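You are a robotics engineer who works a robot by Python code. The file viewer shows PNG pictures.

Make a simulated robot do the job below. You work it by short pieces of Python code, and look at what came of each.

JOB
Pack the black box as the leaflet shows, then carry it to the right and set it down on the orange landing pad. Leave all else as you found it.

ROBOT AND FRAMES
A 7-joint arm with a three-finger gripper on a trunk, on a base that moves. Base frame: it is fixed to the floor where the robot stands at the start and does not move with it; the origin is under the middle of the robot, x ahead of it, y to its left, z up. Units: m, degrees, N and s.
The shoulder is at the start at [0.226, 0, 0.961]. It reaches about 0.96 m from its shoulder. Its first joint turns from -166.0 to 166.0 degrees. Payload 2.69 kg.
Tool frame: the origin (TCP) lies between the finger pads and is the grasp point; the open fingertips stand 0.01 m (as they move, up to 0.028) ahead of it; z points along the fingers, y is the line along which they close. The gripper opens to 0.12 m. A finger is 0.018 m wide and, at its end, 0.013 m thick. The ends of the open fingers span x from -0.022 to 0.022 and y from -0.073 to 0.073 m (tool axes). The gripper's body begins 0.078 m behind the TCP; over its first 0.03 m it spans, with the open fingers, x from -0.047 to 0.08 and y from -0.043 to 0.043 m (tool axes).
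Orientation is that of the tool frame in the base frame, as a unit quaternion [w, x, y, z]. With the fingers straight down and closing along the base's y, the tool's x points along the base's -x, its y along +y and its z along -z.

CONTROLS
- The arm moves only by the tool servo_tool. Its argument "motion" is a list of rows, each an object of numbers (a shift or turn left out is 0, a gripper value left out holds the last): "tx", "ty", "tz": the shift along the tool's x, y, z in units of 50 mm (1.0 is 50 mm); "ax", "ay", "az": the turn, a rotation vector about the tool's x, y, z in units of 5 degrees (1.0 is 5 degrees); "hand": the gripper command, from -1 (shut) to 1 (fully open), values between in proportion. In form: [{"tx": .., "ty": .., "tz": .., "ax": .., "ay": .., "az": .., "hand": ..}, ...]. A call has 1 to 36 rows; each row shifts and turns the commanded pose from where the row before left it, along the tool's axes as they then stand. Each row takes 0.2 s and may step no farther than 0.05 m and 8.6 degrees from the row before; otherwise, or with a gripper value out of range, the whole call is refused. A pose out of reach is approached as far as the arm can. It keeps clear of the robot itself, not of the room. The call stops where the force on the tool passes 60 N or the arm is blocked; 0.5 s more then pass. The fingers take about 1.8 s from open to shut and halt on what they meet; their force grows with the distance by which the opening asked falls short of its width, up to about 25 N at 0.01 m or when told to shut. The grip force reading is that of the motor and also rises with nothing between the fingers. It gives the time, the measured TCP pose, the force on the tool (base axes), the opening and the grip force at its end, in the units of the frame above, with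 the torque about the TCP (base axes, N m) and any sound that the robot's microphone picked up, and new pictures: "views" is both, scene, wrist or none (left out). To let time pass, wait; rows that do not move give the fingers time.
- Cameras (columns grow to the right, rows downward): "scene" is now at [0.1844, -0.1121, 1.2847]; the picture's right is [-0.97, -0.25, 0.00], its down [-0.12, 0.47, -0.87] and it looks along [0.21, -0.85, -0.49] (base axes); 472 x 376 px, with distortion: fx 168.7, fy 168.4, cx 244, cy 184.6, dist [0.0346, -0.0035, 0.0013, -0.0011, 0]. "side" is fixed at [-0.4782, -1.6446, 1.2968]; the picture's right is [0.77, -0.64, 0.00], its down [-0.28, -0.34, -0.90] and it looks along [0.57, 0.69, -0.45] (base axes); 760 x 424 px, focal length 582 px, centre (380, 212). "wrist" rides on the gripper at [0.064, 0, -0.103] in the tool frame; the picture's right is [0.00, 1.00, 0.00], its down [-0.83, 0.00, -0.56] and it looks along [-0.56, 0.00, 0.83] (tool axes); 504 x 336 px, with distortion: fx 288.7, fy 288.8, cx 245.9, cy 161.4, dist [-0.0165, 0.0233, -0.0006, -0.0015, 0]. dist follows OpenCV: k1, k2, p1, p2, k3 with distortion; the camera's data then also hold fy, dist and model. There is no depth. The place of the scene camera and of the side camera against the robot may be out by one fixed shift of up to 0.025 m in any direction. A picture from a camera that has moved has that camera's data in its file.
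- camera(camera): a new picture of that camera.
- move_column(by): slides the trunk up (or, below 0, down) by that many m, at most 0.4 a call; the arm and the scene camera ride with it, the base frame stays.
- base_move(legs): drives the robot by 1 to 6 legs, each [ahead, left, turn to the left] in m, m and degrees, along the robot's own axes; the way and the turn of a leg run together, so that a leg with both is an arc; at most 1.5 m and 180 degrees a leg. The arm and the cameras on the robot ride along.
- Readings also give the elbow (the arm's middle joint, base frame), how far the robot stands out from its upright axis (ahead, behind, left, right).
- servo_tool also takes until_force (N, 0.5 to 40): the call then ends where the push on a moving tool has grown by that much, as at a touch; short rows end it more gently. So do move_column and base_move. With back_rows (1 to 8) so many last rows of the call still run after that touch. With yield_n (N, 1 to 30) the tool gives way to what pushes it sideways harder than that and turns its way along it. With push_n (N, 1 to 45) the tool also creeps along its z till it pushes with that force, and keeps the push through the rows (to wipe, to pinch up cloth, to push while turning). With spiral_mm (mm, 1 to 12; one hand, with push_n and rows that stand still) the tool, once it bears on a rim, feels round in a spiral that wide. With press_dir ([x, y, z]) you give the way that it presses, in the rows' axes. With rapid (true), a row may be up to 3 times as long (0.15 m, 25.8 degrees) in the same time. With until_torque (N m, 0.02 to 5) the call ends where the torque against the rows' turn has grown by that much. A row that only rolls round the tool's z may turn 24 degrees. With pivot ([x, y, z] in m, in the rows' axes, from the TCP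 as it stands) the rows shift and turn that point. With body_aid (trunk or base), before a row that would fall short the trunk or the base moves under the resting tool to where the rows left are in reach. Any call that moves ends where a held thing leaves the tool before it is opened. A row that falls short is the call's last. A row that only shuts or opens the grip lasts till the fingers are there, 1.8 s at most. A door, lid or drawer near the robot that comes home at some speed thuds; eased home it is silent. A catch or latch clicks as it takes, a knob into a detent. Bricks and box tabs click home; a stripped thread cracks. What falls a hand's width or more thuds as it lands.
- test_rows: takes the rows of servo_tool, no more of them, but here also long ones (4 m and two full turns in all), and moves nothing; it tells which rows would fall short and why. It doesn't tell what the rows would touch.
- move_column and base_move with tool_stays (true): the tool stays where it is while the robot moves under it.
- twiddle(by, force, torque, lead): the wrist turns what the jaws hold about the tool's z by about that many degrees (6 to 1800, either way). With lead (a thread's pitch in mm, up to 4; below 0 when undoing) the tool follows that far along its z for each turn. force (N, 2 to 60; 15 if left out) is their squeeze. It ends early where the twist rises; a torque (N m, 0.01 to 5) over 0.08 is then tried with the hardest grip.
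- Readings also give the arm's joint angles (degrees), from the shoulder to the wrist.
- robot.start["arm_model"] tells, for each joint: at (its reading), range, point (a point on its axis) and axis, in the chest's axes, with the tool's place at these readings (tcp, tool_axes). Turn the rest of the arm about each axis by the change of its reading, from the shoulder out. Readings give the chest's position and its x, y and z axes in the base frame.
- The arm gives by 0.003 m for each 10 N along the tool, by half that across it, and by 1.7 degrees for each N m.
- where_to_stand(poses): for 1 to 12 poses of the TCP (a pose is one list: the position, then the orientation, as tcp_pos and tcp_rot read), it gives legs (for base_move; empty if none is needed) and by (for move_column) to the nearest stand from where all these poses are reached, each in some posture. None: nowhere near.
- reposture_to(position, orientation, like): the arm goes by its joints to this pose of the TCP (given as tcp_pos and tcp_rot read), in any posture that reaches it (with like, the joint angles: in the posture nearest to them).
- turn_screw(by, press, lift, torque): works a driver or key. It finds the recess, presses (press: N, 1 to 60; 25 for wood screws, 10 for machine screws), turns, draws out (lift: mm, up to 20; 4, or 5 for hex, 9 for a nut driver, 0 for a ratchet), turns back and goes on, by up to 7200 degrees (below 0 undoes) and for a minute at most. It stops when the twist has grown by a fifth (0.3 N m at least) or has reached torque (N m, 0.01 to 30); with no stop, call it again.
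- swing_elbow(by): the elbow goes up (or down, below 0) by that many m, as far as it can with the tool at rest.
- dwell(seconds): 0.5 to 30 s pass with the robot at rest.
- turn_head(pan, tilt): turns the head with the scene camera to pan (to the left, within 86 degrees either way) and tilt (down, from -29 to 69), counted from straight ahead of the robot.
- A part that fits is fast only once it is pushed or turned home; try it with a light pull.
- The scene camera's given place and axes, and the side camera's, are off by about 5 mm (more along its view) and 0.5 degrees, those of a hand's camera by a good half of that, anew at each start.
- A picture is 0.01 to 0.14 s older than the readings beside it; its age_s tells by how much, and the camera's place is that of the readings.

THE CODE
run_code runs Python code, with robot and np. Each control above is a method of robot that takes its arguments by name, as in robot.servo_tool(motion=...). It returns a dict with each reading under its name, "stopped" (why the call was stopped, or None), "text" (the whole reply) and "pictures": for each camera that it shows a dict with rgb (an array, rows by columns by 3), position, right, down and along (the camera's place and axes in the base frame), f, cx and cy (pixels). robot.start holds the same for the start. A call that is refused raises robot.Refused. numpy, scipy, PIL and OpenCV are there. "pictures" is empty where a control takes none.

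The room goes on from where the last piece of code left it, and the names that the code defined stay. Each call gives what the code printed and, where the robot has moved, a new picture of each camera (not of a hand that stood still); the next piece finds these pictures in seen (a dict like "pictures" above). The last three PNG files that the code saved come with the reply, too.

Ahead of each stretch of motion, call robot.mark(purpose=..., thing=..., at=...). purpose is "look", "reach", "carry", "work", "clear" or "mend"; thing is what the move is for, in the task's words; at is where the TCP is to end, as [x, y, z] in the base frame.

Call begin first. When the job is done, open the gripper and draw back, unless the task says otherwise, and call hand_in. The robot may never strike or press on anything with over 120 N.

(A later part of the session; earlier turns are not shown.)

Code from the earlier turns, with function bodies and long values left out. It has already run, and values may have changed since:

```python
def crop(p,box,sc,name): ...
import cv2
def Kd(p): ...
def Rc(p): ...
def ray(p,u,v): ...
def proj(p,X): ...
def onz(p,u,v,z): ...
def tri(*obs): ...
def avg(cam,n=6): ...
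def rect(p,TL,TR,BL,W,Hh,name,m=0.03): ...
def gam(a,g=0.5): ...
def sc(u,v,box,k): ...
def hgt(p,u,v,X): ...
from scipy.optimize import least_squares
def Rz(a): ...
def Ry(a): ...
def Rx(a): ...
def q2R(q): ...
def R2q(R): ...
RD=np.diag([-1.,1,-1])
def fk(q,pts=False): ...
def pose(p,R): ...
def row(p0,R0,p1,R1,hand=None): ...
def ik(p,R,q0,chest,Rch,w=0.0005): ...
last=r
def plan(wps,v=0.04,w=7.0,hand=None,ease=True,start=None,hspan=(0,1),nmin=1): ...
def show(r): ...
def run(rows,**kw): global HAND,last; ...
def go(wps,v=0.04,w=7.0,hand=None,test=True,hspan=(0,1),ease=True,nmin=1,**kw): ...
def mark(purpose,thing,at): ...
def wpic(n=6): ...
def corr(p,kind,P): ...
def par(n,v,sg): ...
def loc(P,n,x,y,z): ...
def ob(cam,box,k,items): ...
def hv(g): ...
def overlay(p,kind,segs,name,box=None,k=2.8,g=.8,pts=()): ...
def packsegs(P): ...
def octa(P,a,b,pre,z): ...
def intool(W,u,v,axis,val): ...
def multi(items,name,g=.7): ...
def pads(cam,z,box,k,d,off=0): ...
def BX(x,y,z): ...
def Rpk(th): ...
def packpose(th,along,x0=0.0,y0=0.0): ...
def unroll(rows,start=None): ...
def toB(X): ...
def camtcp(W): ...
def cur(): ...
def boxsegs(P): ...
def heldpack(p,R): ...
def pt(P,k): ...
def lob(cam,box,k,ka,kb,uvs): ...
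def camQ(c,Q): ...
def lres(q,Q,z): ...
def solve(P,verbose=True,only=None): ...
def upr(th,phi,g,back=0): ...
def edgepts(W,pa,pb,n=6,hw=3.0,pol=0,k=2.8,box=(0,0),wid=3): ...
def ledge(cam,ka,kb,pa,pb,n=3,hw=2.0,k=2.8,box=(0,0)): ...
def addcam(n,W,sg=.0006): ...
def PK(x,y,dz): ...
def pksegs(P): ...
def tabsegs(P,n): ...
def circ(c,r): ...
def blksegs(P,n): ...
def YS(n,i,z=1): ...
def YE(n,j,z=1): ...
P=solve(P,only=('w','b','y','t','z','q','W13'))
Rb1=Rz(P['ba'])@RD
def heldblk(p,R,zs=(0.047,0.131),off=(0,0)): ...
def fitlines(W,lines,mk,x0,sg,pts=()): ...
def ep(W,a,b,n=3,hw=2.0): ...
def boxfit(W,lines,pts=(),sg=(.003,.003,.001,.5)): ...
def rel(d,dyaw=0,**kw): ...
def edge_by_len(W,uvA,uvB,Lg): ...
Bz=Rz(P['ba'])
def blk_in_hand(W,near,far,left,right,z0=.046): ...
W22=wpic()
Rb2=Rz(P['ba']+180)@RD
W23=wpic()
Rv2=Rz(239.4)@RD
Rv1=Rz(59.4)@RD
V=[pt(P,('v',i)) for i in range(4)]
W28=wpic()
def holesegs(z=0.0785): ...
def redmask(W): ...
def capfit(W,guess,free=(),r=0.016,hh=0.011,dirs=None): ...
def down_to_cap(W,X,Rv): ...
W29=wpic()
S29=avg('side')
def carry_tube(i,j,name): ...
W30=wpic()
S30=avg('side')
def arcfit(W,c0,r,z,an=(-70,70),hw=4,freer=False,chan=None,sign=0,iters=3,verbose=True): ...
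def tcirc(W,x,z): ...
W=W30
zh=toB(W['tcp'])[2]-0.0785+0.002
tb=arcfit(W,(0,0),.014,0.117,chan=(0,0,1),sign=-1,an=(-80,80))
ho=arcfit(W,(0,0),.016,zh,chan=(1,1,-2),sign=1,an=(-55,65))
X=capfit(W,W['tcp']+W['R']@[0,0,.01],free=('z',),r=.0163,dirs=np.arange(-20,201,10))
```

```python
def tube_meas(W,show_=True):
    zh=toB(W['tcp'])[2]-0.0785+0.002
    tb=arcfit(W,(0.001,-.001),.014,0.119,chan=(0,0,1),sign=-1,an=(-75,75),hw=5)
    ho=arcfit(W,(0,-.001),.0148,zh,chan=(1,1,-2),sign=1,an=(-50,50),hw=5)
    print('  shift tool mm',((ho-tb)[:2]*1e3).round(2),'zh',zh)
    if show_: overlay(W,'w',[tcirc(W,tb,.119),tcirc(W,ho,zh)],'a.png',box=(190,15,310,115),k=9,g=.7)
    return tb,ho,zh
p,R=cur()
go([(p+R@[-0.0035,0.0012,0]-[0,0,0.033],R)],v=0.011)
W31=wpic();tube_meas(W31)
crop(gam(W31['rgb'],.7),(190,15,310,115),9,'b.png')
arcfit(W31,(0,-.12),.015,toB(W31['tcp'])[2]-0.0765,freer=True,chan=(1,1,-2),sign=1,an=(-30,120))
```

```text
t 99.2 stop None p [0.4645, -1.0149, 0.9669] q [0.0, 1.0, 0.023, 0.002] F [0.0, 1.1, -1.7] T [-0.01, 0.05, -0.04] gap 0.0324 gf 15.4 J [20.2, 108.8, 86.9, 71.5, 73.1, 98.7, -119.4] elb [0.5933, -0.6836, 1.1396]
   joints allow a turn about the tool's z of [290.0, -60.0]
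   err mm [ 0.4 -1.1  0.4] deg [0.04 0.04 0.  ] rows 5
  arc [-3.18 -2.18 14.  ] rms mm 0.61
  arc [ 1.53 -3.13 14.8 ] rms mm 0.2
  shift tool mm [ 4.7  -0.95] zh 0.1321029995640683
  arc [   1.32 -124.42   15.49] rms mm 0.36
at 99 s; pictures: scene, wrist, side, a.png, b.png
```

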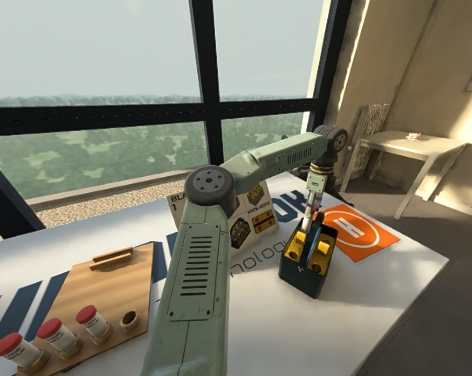

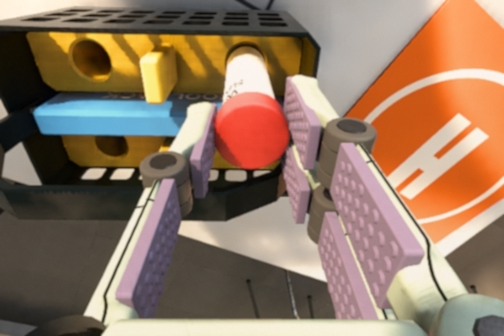

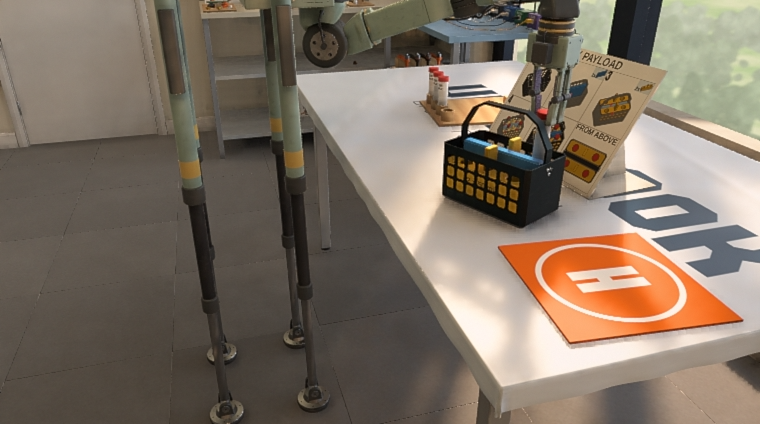

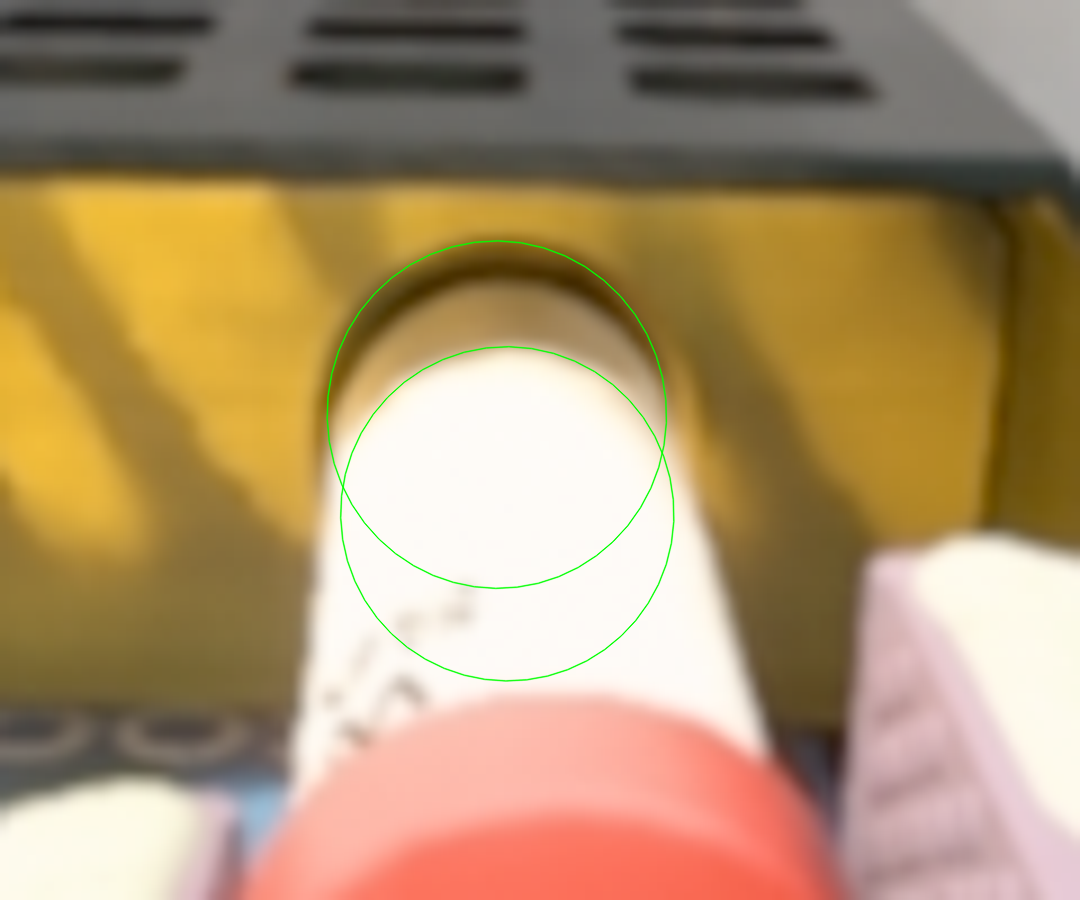

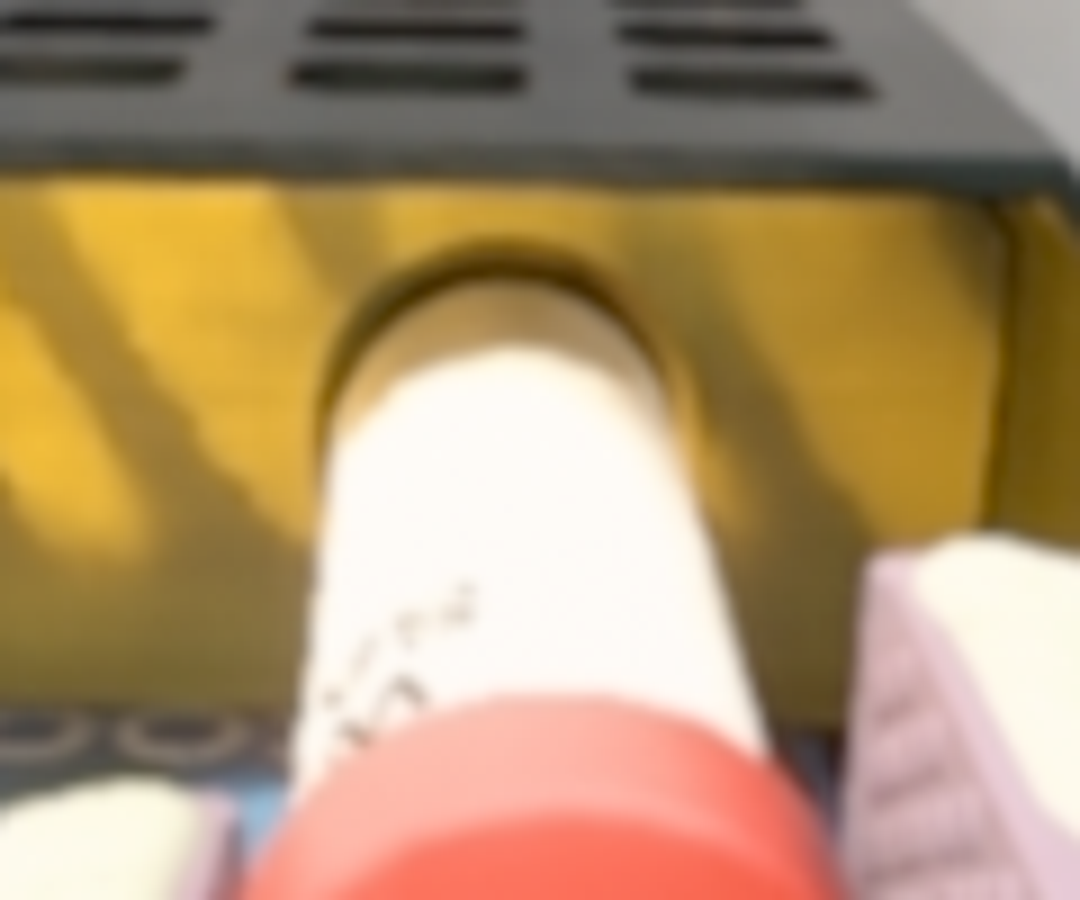

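```python
def insert(dx0,dy0,dx1,dy1,zend=0.125):
    p,R=cur();D=toB(p)[2]-zend
    rows=plan([(p+R@[dx0,dy0,0]-[0,0,0.005],R),(p+R@[dx1,dy1,0]-[0,0,D],R)],v=0.004,ease=False)
    run(rows,until_force=5);print(toB(cur()[0]))
insert(0,-0.0005,0,-0.002)
W32=wpic();S32=avg('side')
crop(gam(W32['rgb'],.7),(0,0,504,336),2.4,'a.png')
crop(gam(S32['rgb'],.6),(440,90,580,230),7,'b.png')
```

```text
t 103.9 stop stopped in row 21: the force on the tool changed by as much as was asked; the commanded pose now lies on the row's line, as far along as the tool got p [0.466, -1.0143, 0.8915] q [0.0, 1.0, 0.023, 0.002] F [0.7, -0.1, 1.1] T [0.0, 0.01, 0.0] gap 0.0324 gf 15.5 J [18.4, 102.9, 89.8, 77.3, 77.6, 93.1, -121.9] elb [0.6113, -0.6833, 1.0982]
   joints allow a turn about the tool's z of [290.0, -50.0]
   stopped in row 21 the force on the tool changed by as much as was asked; the commanded pose now lies on the row's line, as far along as the tool got
[ 0.0374 -0.0596  0.1314]
at 104 s; pictures: scene, wrist, side, a.png, b.png
```

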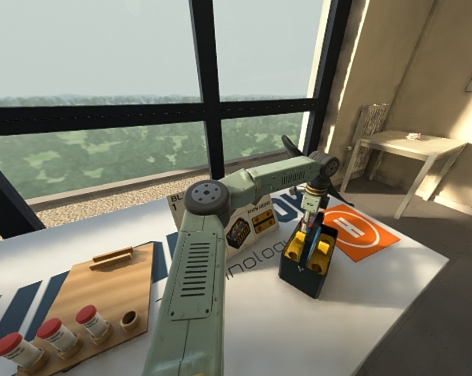

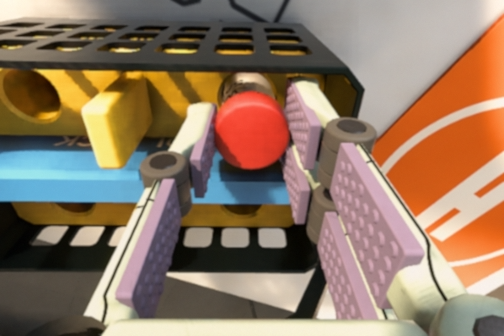

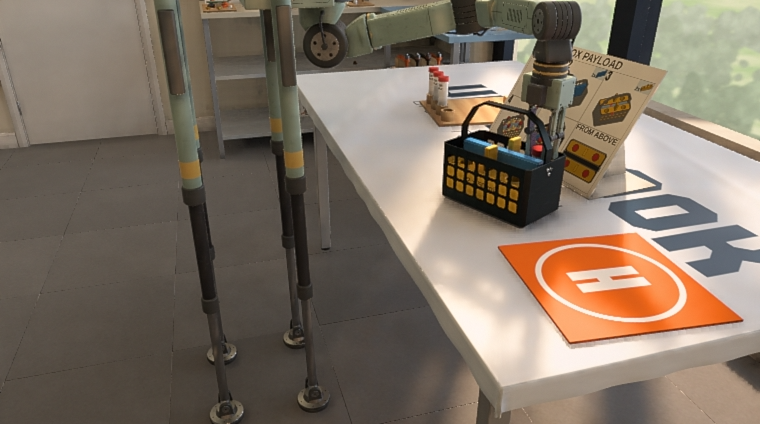

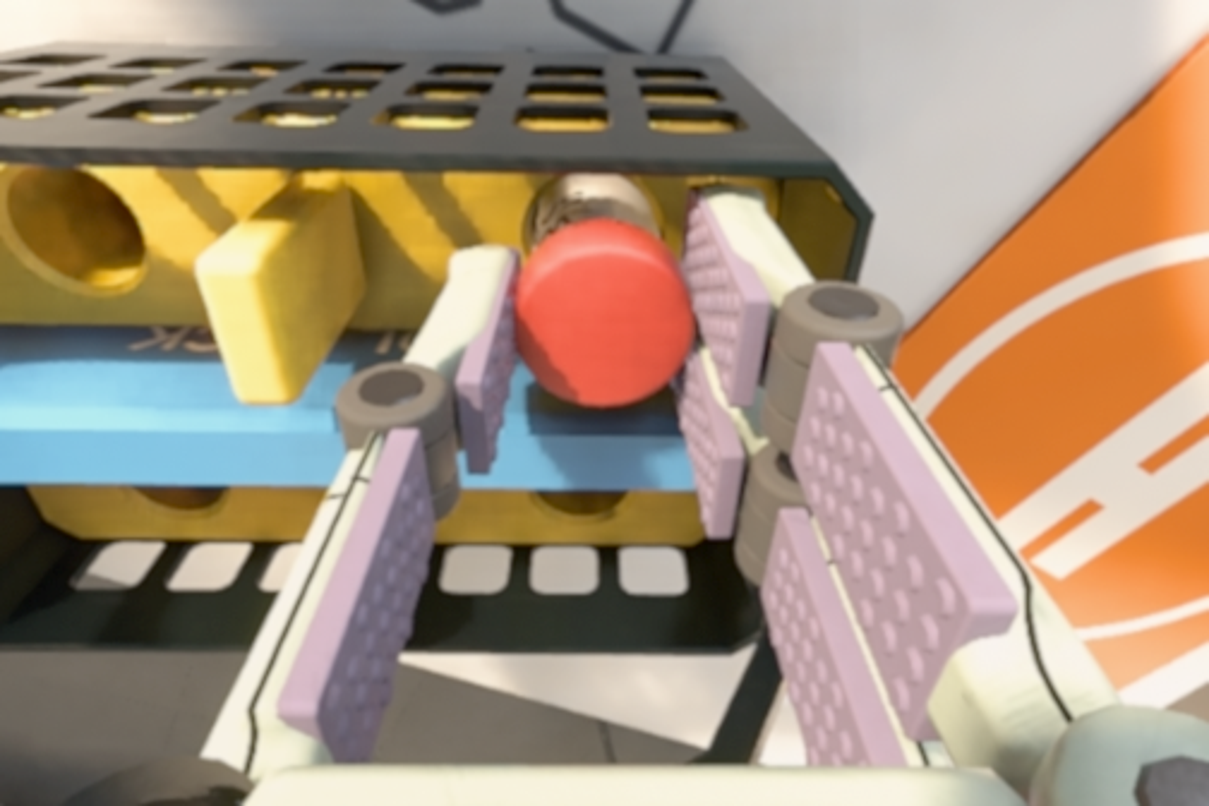

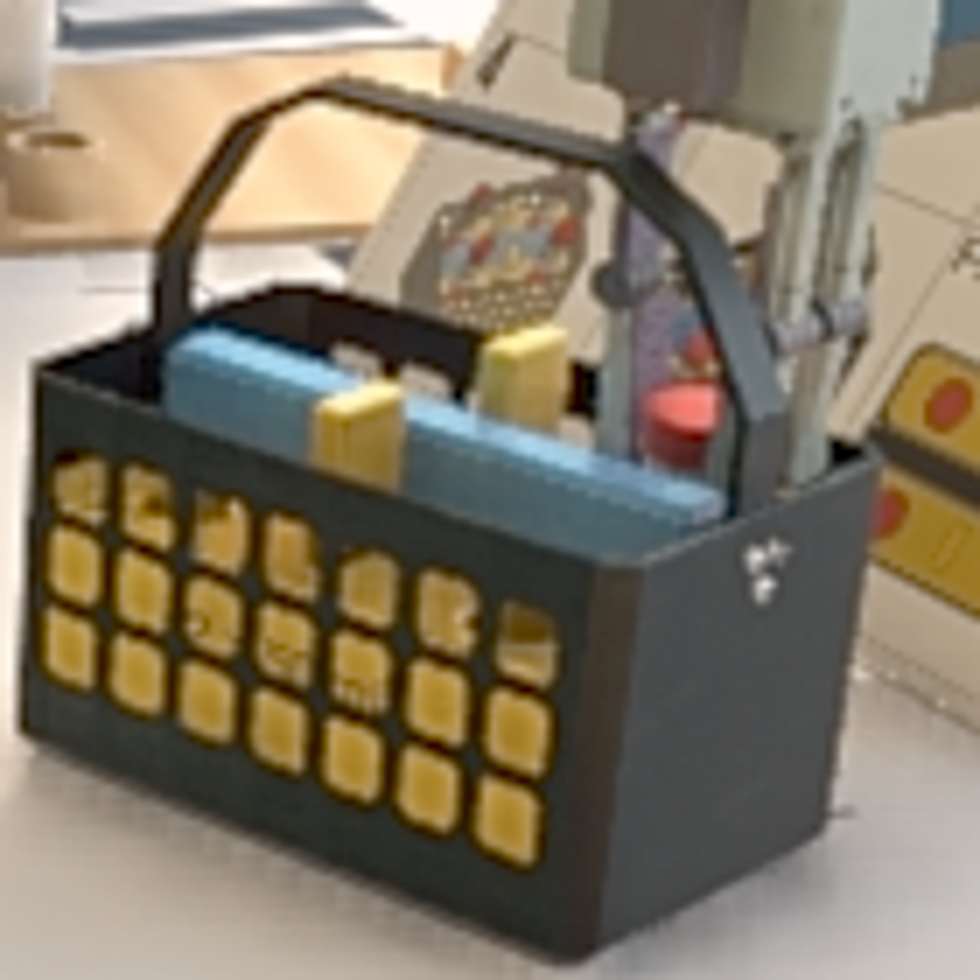

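```python
def release_tube(i,name):
    Rb=Rb2 if i>0 else Rb1
    p,R=cur();mark('clear',name,p+[i*0.003,0,0.115])
    run([{'hand':hv(0.042)}]);Wa=wpic(3)
    go([(p+[0,0,0.04],Rb),(p+[i*0.003,0,0.115],Rb)],v=0.026)
    return Wa,wpic()
Wa,Wb=release_tube(1,'first red-capped tube')
mark('reach','second red-capped tube',V[2]+[0,0,.01])
go([([0.52,-0.82,1.015],Rz(196)@RD),([0.70,-0.53,0.985],Rz(228)@RD),(V[2]+[0,0.002,0.058],Rv2)],v=0.04,w=7.5,hand=hv(0.06))
W33=wpic()
X=capfit(W33,V[2],r=.0163);print(W33['R'].T@(X-W33['tcp']))
multi([(W32,(150,30,380,230),2.8),(Wa,(150,30,380,230),2.8)],'a.png')
crop(gam(Wb['rgb'],.7),(0,0,504,336),2.4,'b.png')
overlay(W33,'w',[circ(X,.0163)],'c.png',k=2)
```

```text
t 104.4 stop None p [0.466, -1.0143, 0.8914] q [0.0, 1.0, 0.023, 0.002] F [-0.4, -0.4, 0.1] T [-0.03, -0.01, -0.03] gap 0.0421 gf 0.0 J [18.4, 102.9, 89.8, 77.3, 77.6, 93.1, -121.9] elb [0.6113, -0.6833, 1.0982]
   mean force [0.16, 0.04, 0.18]
   joints allow a turn about the tool's z of [290.0, -50.0]
t 106.0 stop None p [0.4679, -1.0134, 1.0067] q [-0.004, 1.0, 0.018, -0.001] F [-0.4, -1.0, 0.7] T [-0.01, -0.03, -0.01] gap 0.0421 gf 0.0 J [21.4, 111.3, 85.0, 67.0, 71.7, 102.8, -116.8] elb [0.5824, -0.6848, 1.1536]
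   joints allow a turn about the tool's z of [290.0, -60.0]
   err mm [ 0.  -1.8  1. ] deg [ 0.33  0.24 -0.25] rows 6
t 110.4 stop None p [0.7793, -0.4315, 0.927] q [0.003, 0.868, 0.496, -0.002] F [0.2, -0.4, -0.4] T [-0.04, -0.03, -0.04] gap 0.0613 gf 0.0 J [-83.9, 103.8, 75.7, 117.7, 70.9, 95.5, -119.3] elb [0.5696, -0.1351, 1.1156]
   joints allow a turn about the tool's z of [290.0, -50.0]
   err mm [-2.2  4.8 -4.9] deg [-0.44  0.01  0.14] rows 19
  cap rms px 0.84 (array([ 0.7802, -0.4328,  0.8722]), 0.0163, 0.011)
[-0.0021  0.0028  0.0531]
at 110 s; pictures: scene, wrist, side, a.png, b.png, c.png
```

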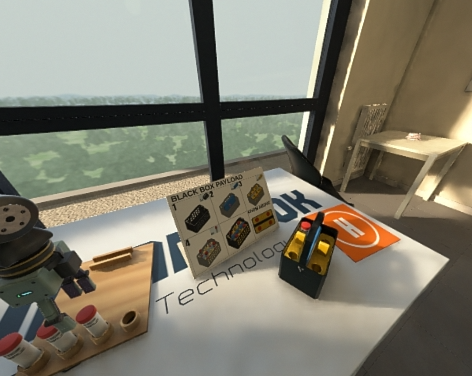

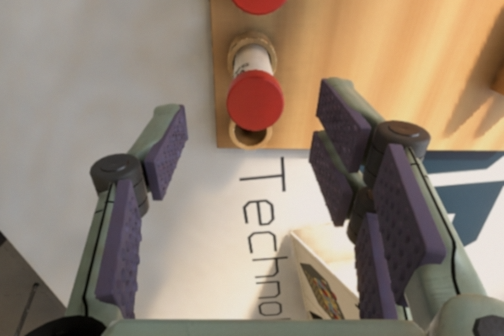

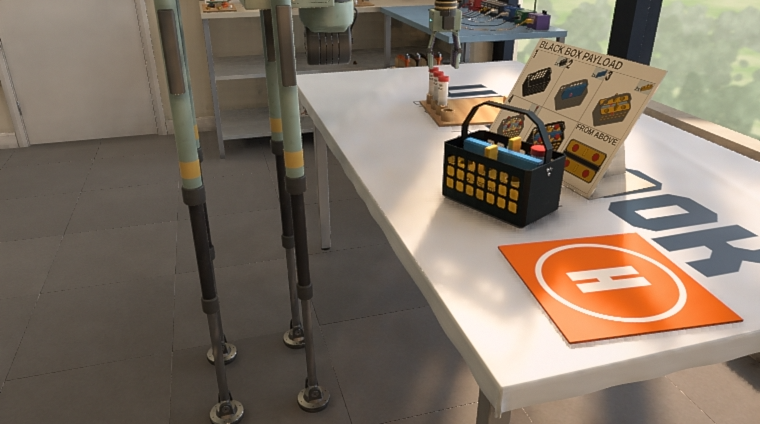

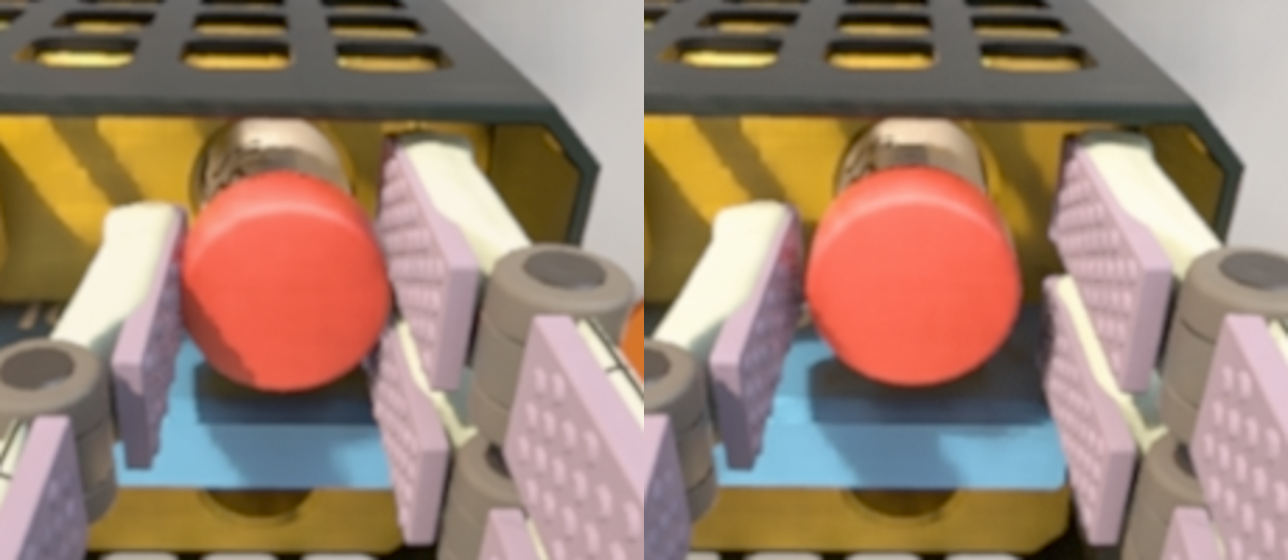

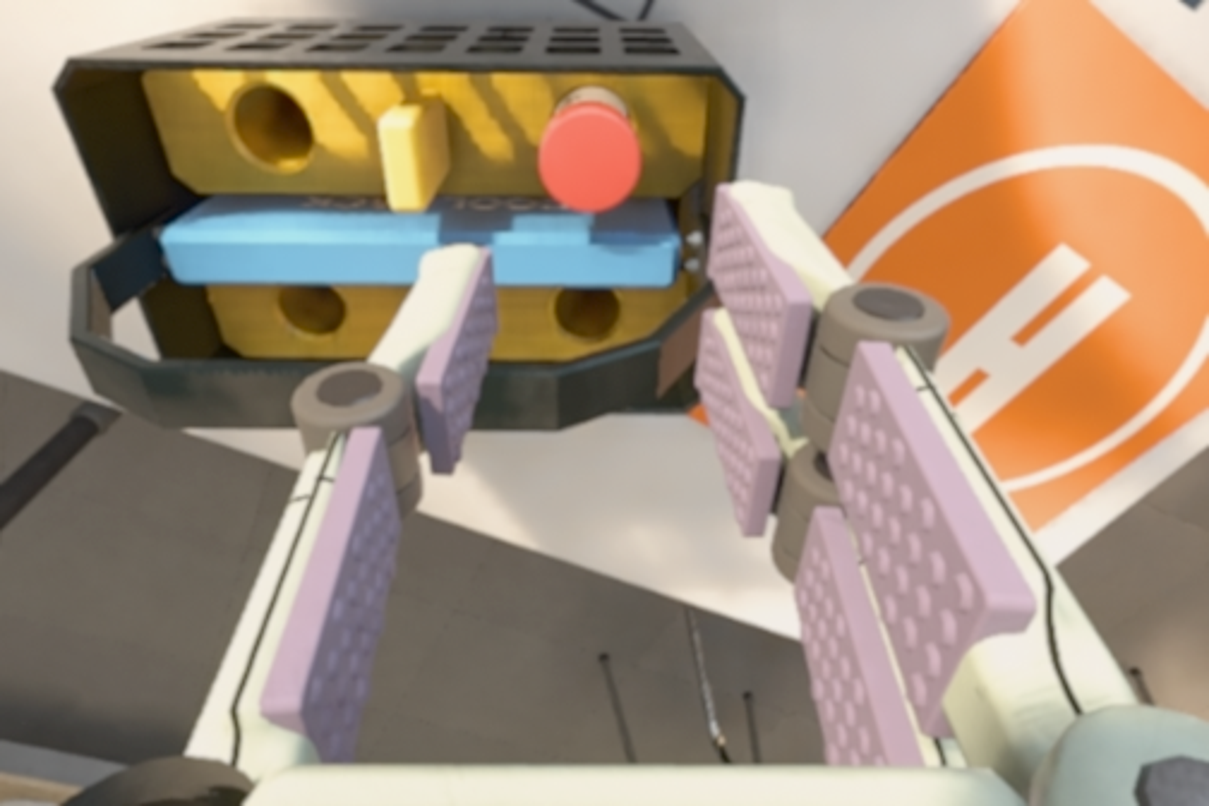

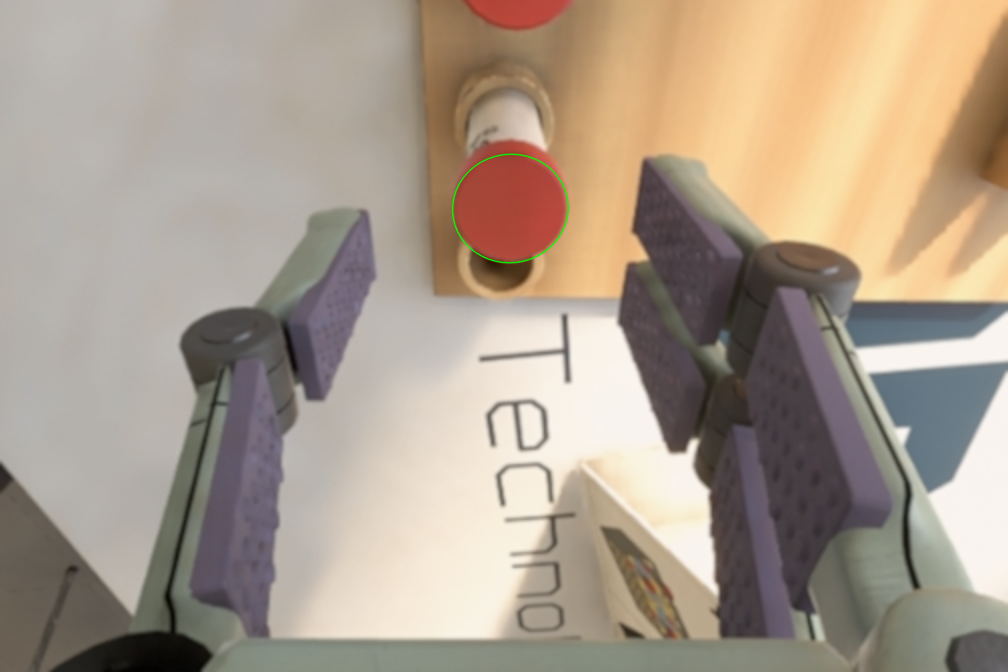

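```python
X2=capfit(W33,V[2],r=.0163,free=('z',));X=(X+X2)/2;print(W33['R'].T@(X-W33['tcp']))
down_to_cap(W33,X,Rv2)
assert 0.030<last['finger_gap']<0.035
carry_tube(1,1,'second red-capped tube')
W34=wpic();tb,ho,zh=tube_meas(W34)
arcfit(W34,(0,.12),.0148,zh,chan=(1,1,-2),sign=1,an=(-50,50))
crop(gam(W34['rgb'],.7),(0,0,504,336),2.4,'b.png');print(toB(W34['tcp']))
```

```text
cap rms px 0.68 (array([ 0.7806, -0.4318,  0.8748]), 0.0163, 0.011)
[-0.0016  0.0027  0.0518]
t 111.6 stop None p [0.7799, -0.4365, 0.8852] q [0.002, 0.868, 0.496, 0.0] F [0.3, 0.0, -0.5] T [0.03, 0.01, 0.03] gap 0.0458 gf 0.0 J [-83.1, 101.6, 80.6, 119.7, 75.3, 92.1, -120.6] elb [0.5758, -0.138, 1.0977]
   joints allow a turn about the tool's z of [290.0, -50.0]
   err mm [-0.3 -2.6  1.9] deg [-0.25 -0.    0.08] rows 4
t 112.4 stop None p [0.7799, -0.4366, 0.8852] q [0.002, 0.868, 0.496, 0.0] F [0.0, -0.1, -0.5] T [0.0, 0.02, -0.01] gap 0.0322 gf 15.7 J [-83.1, 101.6, 80.6, 119.8, 75.3, 92.1, -120.6] elb [0.5766, -0.1381, 1.0967]
   mean force [0.1, 0.0, 0.14]
   joints allow a turn about the tool's z of [290.0, -50.0]
t 116.8 stop None p [0.4601, -0.8939, 0.9965] q [-0.006, 1.0, 0.019, 0.002] F [0.3, -0.5, 0.3] T [-0.05, -0.01, -0.03] gap 0.0322 gf 15.5 J [2.3, 113.2, 78.0, 98.1, 64.9, 98.4, -130.1] elb [0.6525, -0.5944, 1.1701]
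   joints allow a turn about the tool's z of [300.0, -40.0]
   err mm [-0.3 -0.7 -3.4] deg [ 0.65 -0.23 -0.24] rows 20
  arc [ 2.4 -1.8 14. ] rms mm 0.1
  arc [ 1.55 -0.98 14.8 ] rms mm 0.45
  shift tool mm [-0.86  0.81] zh 0.16011948448747143
  arc [  2.3  119.68  14.8 ] rms mm 0.3
[0.0375 0.0599 0.2366]
at 117 s; pictures: scene, wrist, side, a.png, b.png
```

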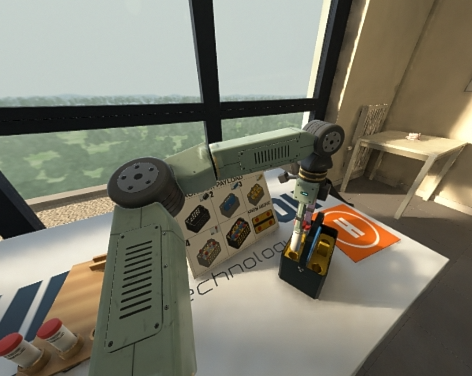

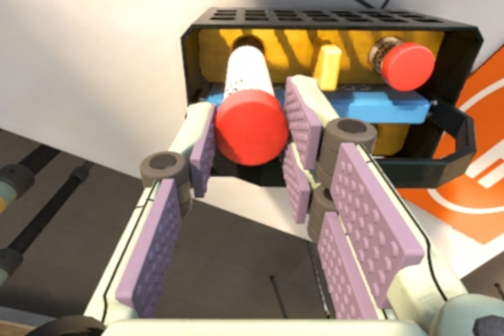

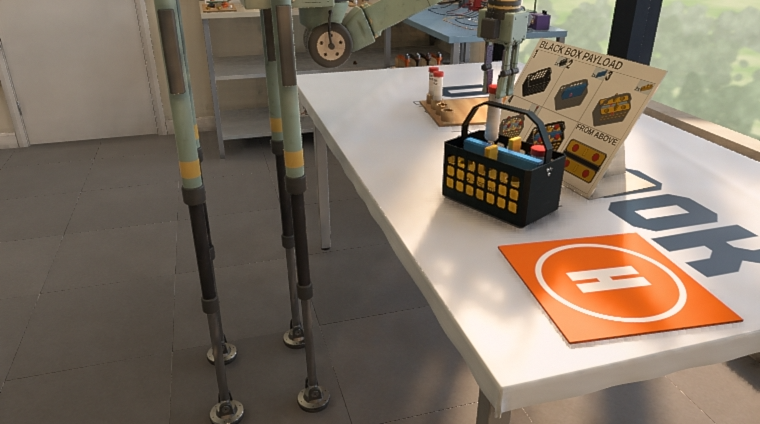

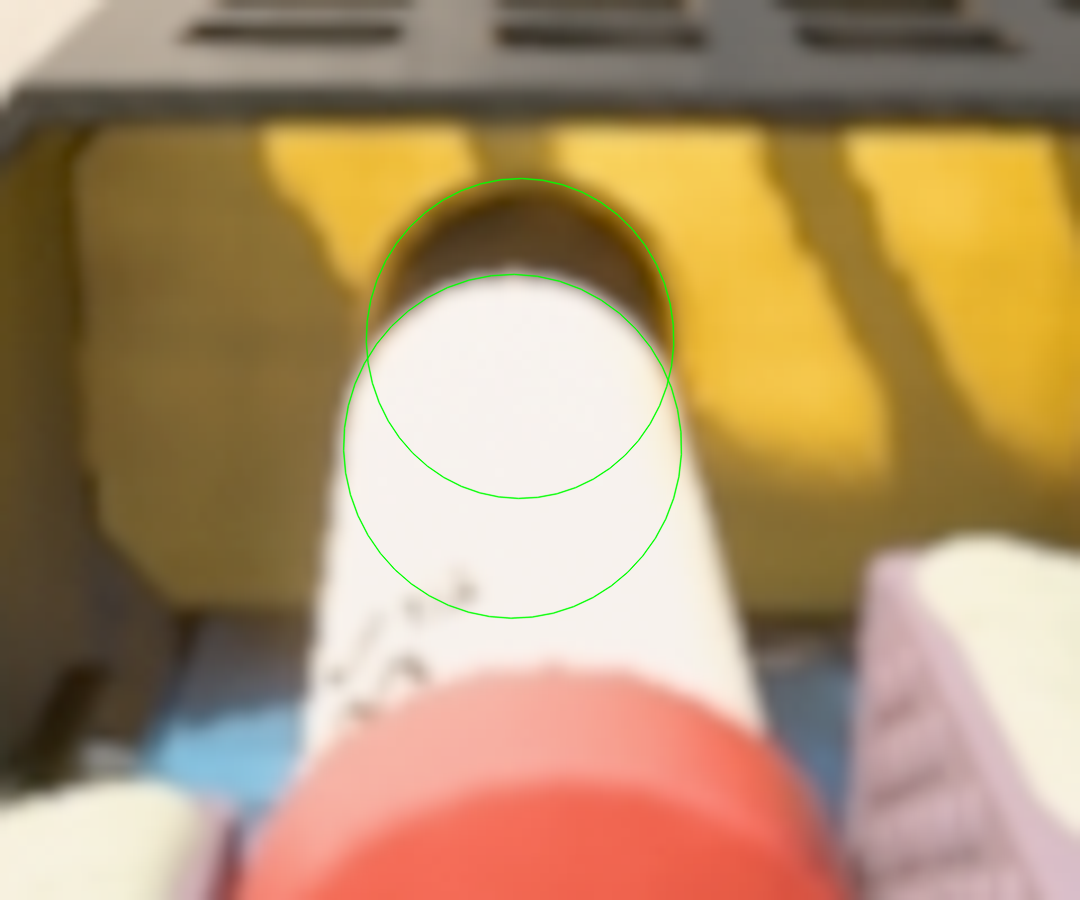

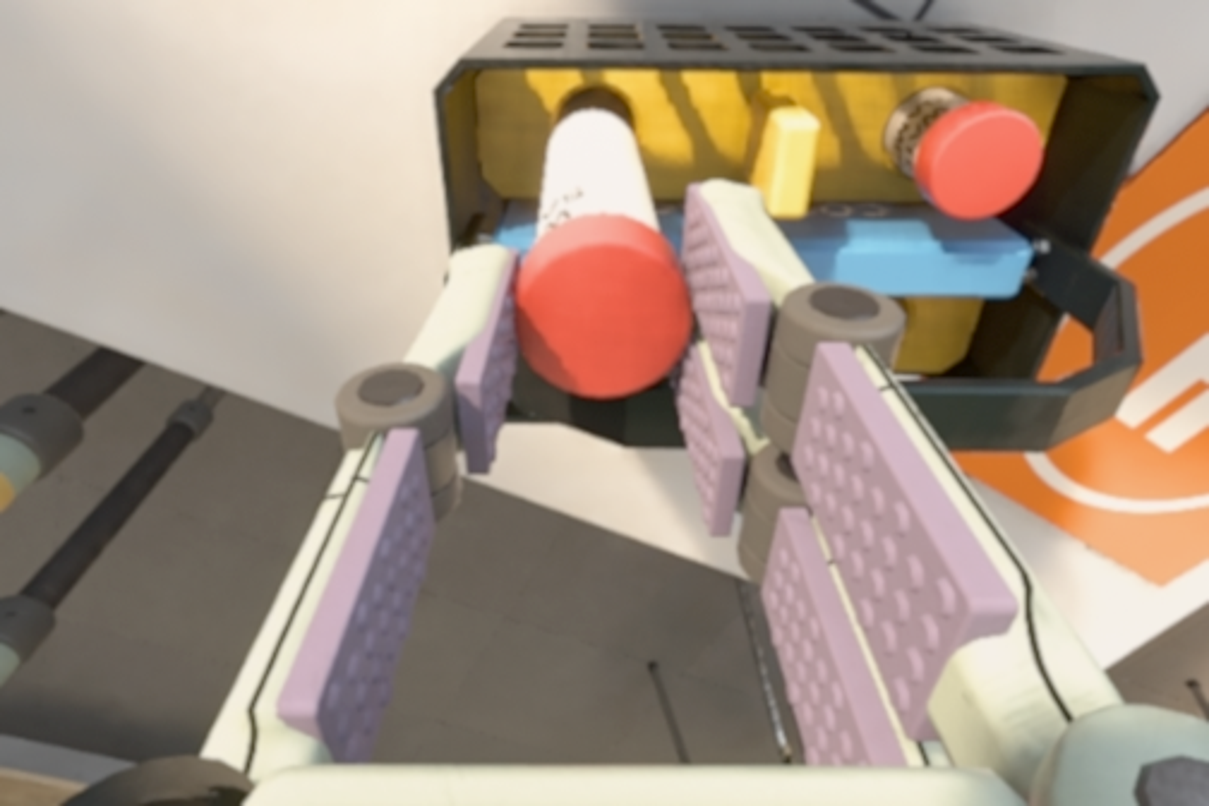

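```python
p,R=cur()
go([(p+R@[-0.0012,0.0006,0.027],R)],v=0.011)
W35=wpic();zh=toB(W35['tcp'])[2]-0.0765
ho=arcfit(W35,(0,-.001),.0148,zh,chan=(1,1,-2),sign=1,an=(-50,50),hw=4)
overlay(W35,'w',[tcirc(W35,tb,.119),tcirc(W35,ho,zh)],'a.png',box=(190,15,310,115),k=8,g=.7);print(zh,ho-tb)
```

```text
t 118.0 stop None p [0.459, -0.8938, 0.9699] q [-0.006, 1.0, 0.019, 0.002] F [-0.1, -0.1, -0.4] T [-0.04, 0.0, 0.0] gap 0.0322 gf 15.5 J [2.0, 111.5, 80.1, 100.4, 66.7, 95.9, -130.8] elb [0.6561, -0.5958, 1.156]
   joints allow a turn about the tool's z of [300.0, -40.0]
   err mm [ 1.8 -0.1 -0.3] deg [-0.03  0.02 -0.06] rows 4
  arc [ 2.21 -0.94 14.8 ] rms mm 0.21
0.13284272055317875 [-0.0002  0.0009  0.0008]
at 118 s; pictures: scene, wrist, side, a.png
```

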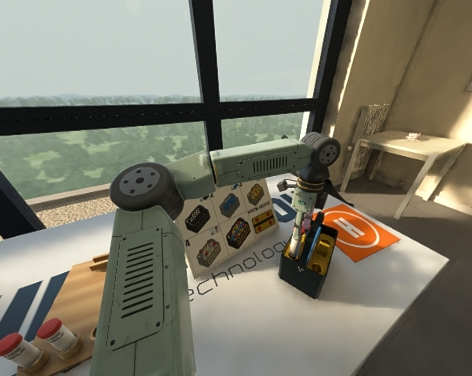

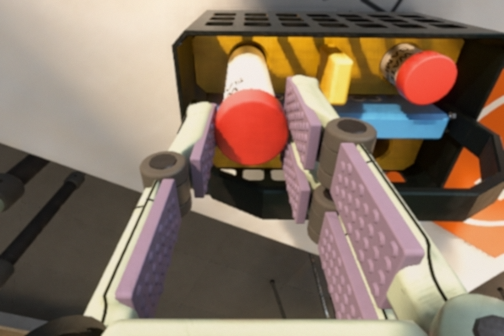

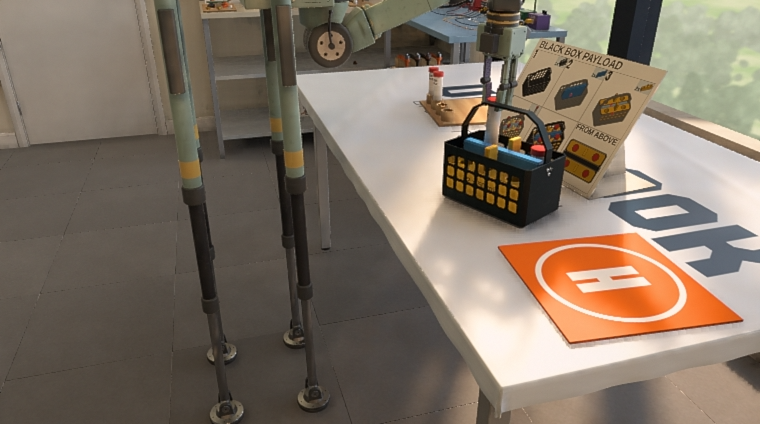

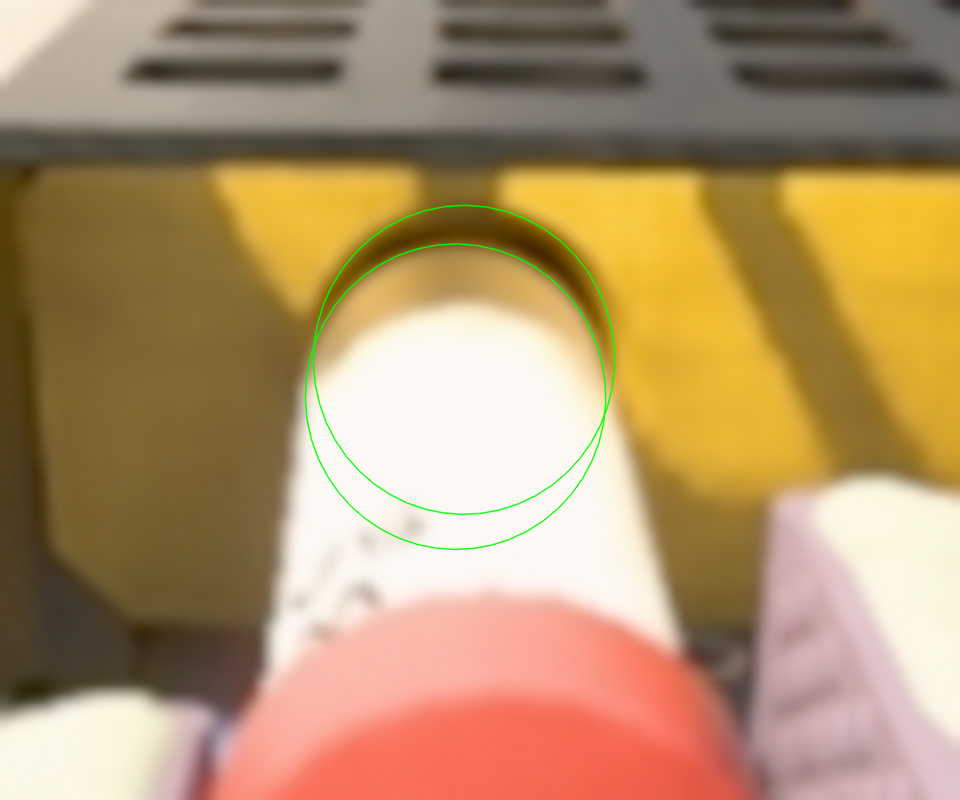

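```python
insert(0,0.0006,0,-0.001,zend=0.127)
W36=wpic(3)
crop(gam(W36['rgb'],.7),(0,0,504,336),2.2,'a.png')
```

```text
t 122.7 stop stopped in row 21: the force on the tool changed by as much as was asked; the commanded pose now lies on the row's line, as far along as the tool got p [0.4588, -0.8921, 0.8952] q [-0.005, 1.0, 0.019, 0.002] F [0.4, -0.2, 0.9] T [-0.07, -0.07, -0.04] gap 0.0322 gf 15.7 J [1.6, 106.5, 86.0, 105.4, 72.8, 89.9, -132.9] elb [0.6673, -0.6016, 1.1219]
   joints allow a turn about the tool's z of [300.0, -40.0]
   stopped in row 21 the force on the tool changed by as much as was asked; the commanded pose now lies on the row's line, as far along as the tool got
[0.0382 0.06   0.134 ]
at 123 s; pictures: scene, wrist, side, a.png
```

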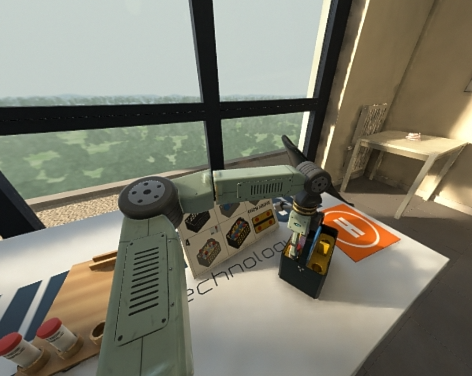

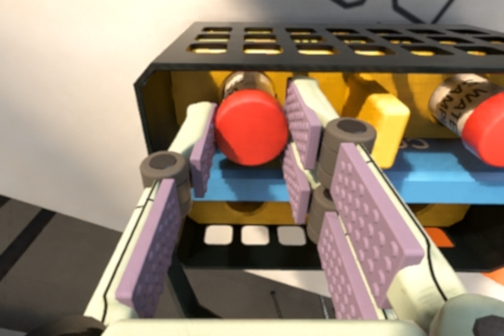

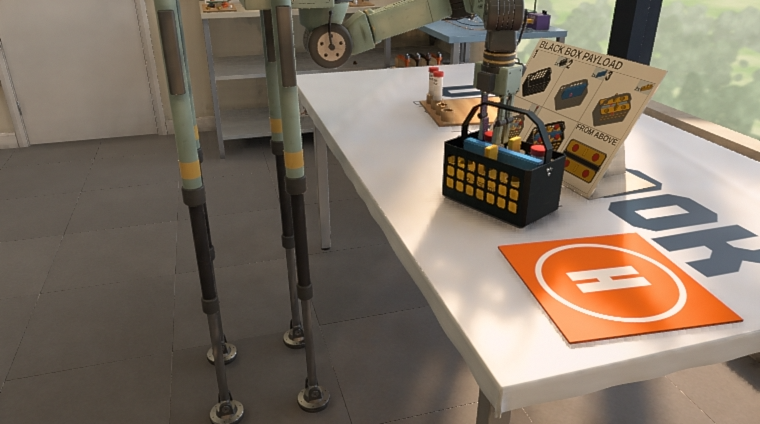

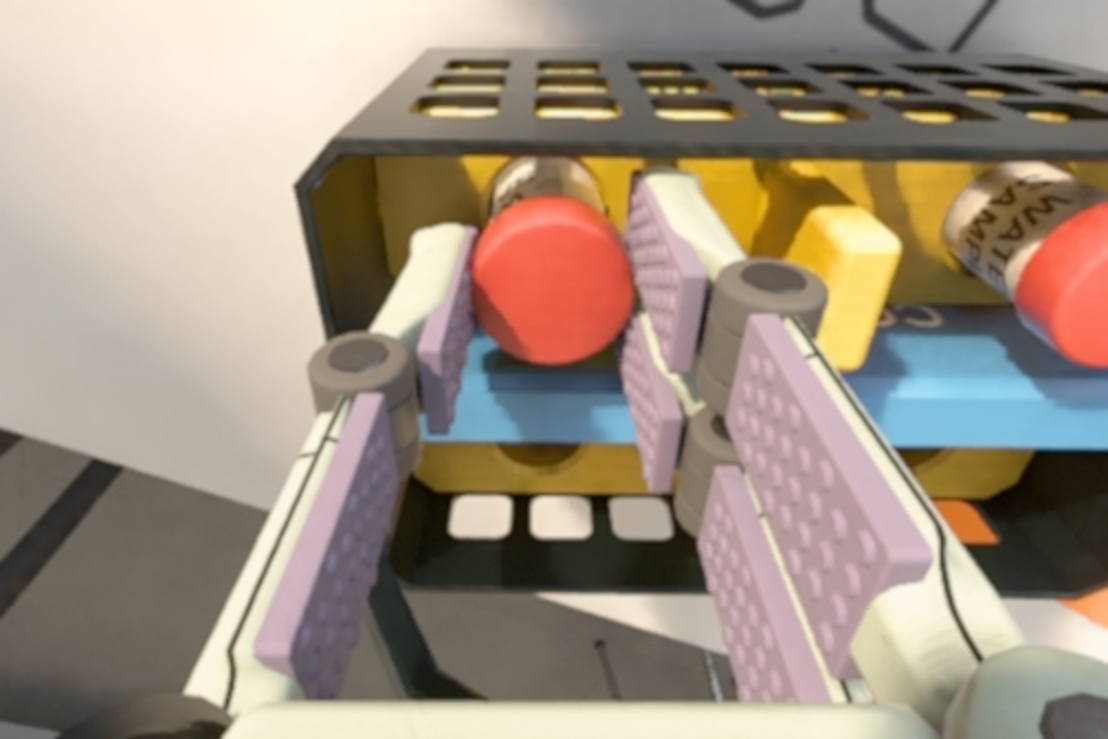

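```python
Wa,Wb=release_tube(1,'second red-capped tube')
mark('reach','third red-capped tube',V[1]+[0,0,.01])
go([([0.53,-0.77,1.015],Rz(155)@RD),([0.73,-0.48,0.985],Rz(84)@RD),(V[1]+[0,0.001,0.060],Rv1)],v=0.036,w=7.0,hand=hv(0.06))
W37=wpic()
def capfit2(W,g):
    X=(capfit(W,g,r=.0163)+capfit(W,g,r=.0163,free=('z',)))/2;print(W['R'].T@(X-W['tcp']));return X
X=capfit2(W37,V[1])
crop(gam(Wb['rgb'],.7),(0,0,504,336),2.2,'b.png')
overlay(W37,'w',[circ(X,.0163)],'c.png',k=2)
```

```text
t 123.5 stop None p [0.4588, -0.8921, 0.8952] q [-0.005, 1.0, 0.019, 0.002] F [0.8, -0.5, 0.1] T [-0.01, 0.03, -0.02] gap 0.0426 gf 0.1 J [1.6, 106.5, 86.0, 105.4, 72.8, 89.9, -132.9] elb [0.6686, -0.6017, 1.1262]
   mean force [0.01, -0.4, 0.17]
   joints allow a turn about the tool's z of [300.0, -40.0]
t 125.1 stop None p [0.4624, -0.8928, 1.0105] q [-0.002, 1.0, 0.024, -0.002] F [0.5, 0.5, -0.5] T [0.01, 0.01, -0.02] gap 0.0426 gf 0.0 J [1.6, 114.7, 77.2, 96.8, 63.3, 98.6, -129.2] elb [0.6525, -0.5911, 1.1763]
   joints allow a turn about the tool's z of [300.0, -40.0]
   err mm [ 1.1 -0.3  2. ] deg [0.09 0.34 0.36] rows 6
t 129.3 stop None p [0.8118, -0.3848, 0.929] q [0.0, -0.493, 0.87, -0.001] F [1.1, -0.1, -0.2] T [0.0, 0.04, 0.0] gap 0.0587 gf 0.1 J [-85.9, 102.8, 76.5, 111.0, 73.0, 97.6, 70.0] elb [0.5622, -0.128, 1.1068]
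   joints allow a turn about the tool's z of [100.0, -80.0]
   err mm [-1.4 -3.2 -2. ] deg [ 0.06  0.   -0.48] rows 19
  cap rms px 0.63 (array([ 0.8124, -0.3811,  0.8722]), 0.0163, 0.011)
  cap rms px 0.47 (array([ 0.812 , -0.3819,  0.8745]), 0.0163, 0.011)
[-0.0033  0.0009  0.0568]
at 129 s; pictures: scene, wrist, side, b.png, c.png
```

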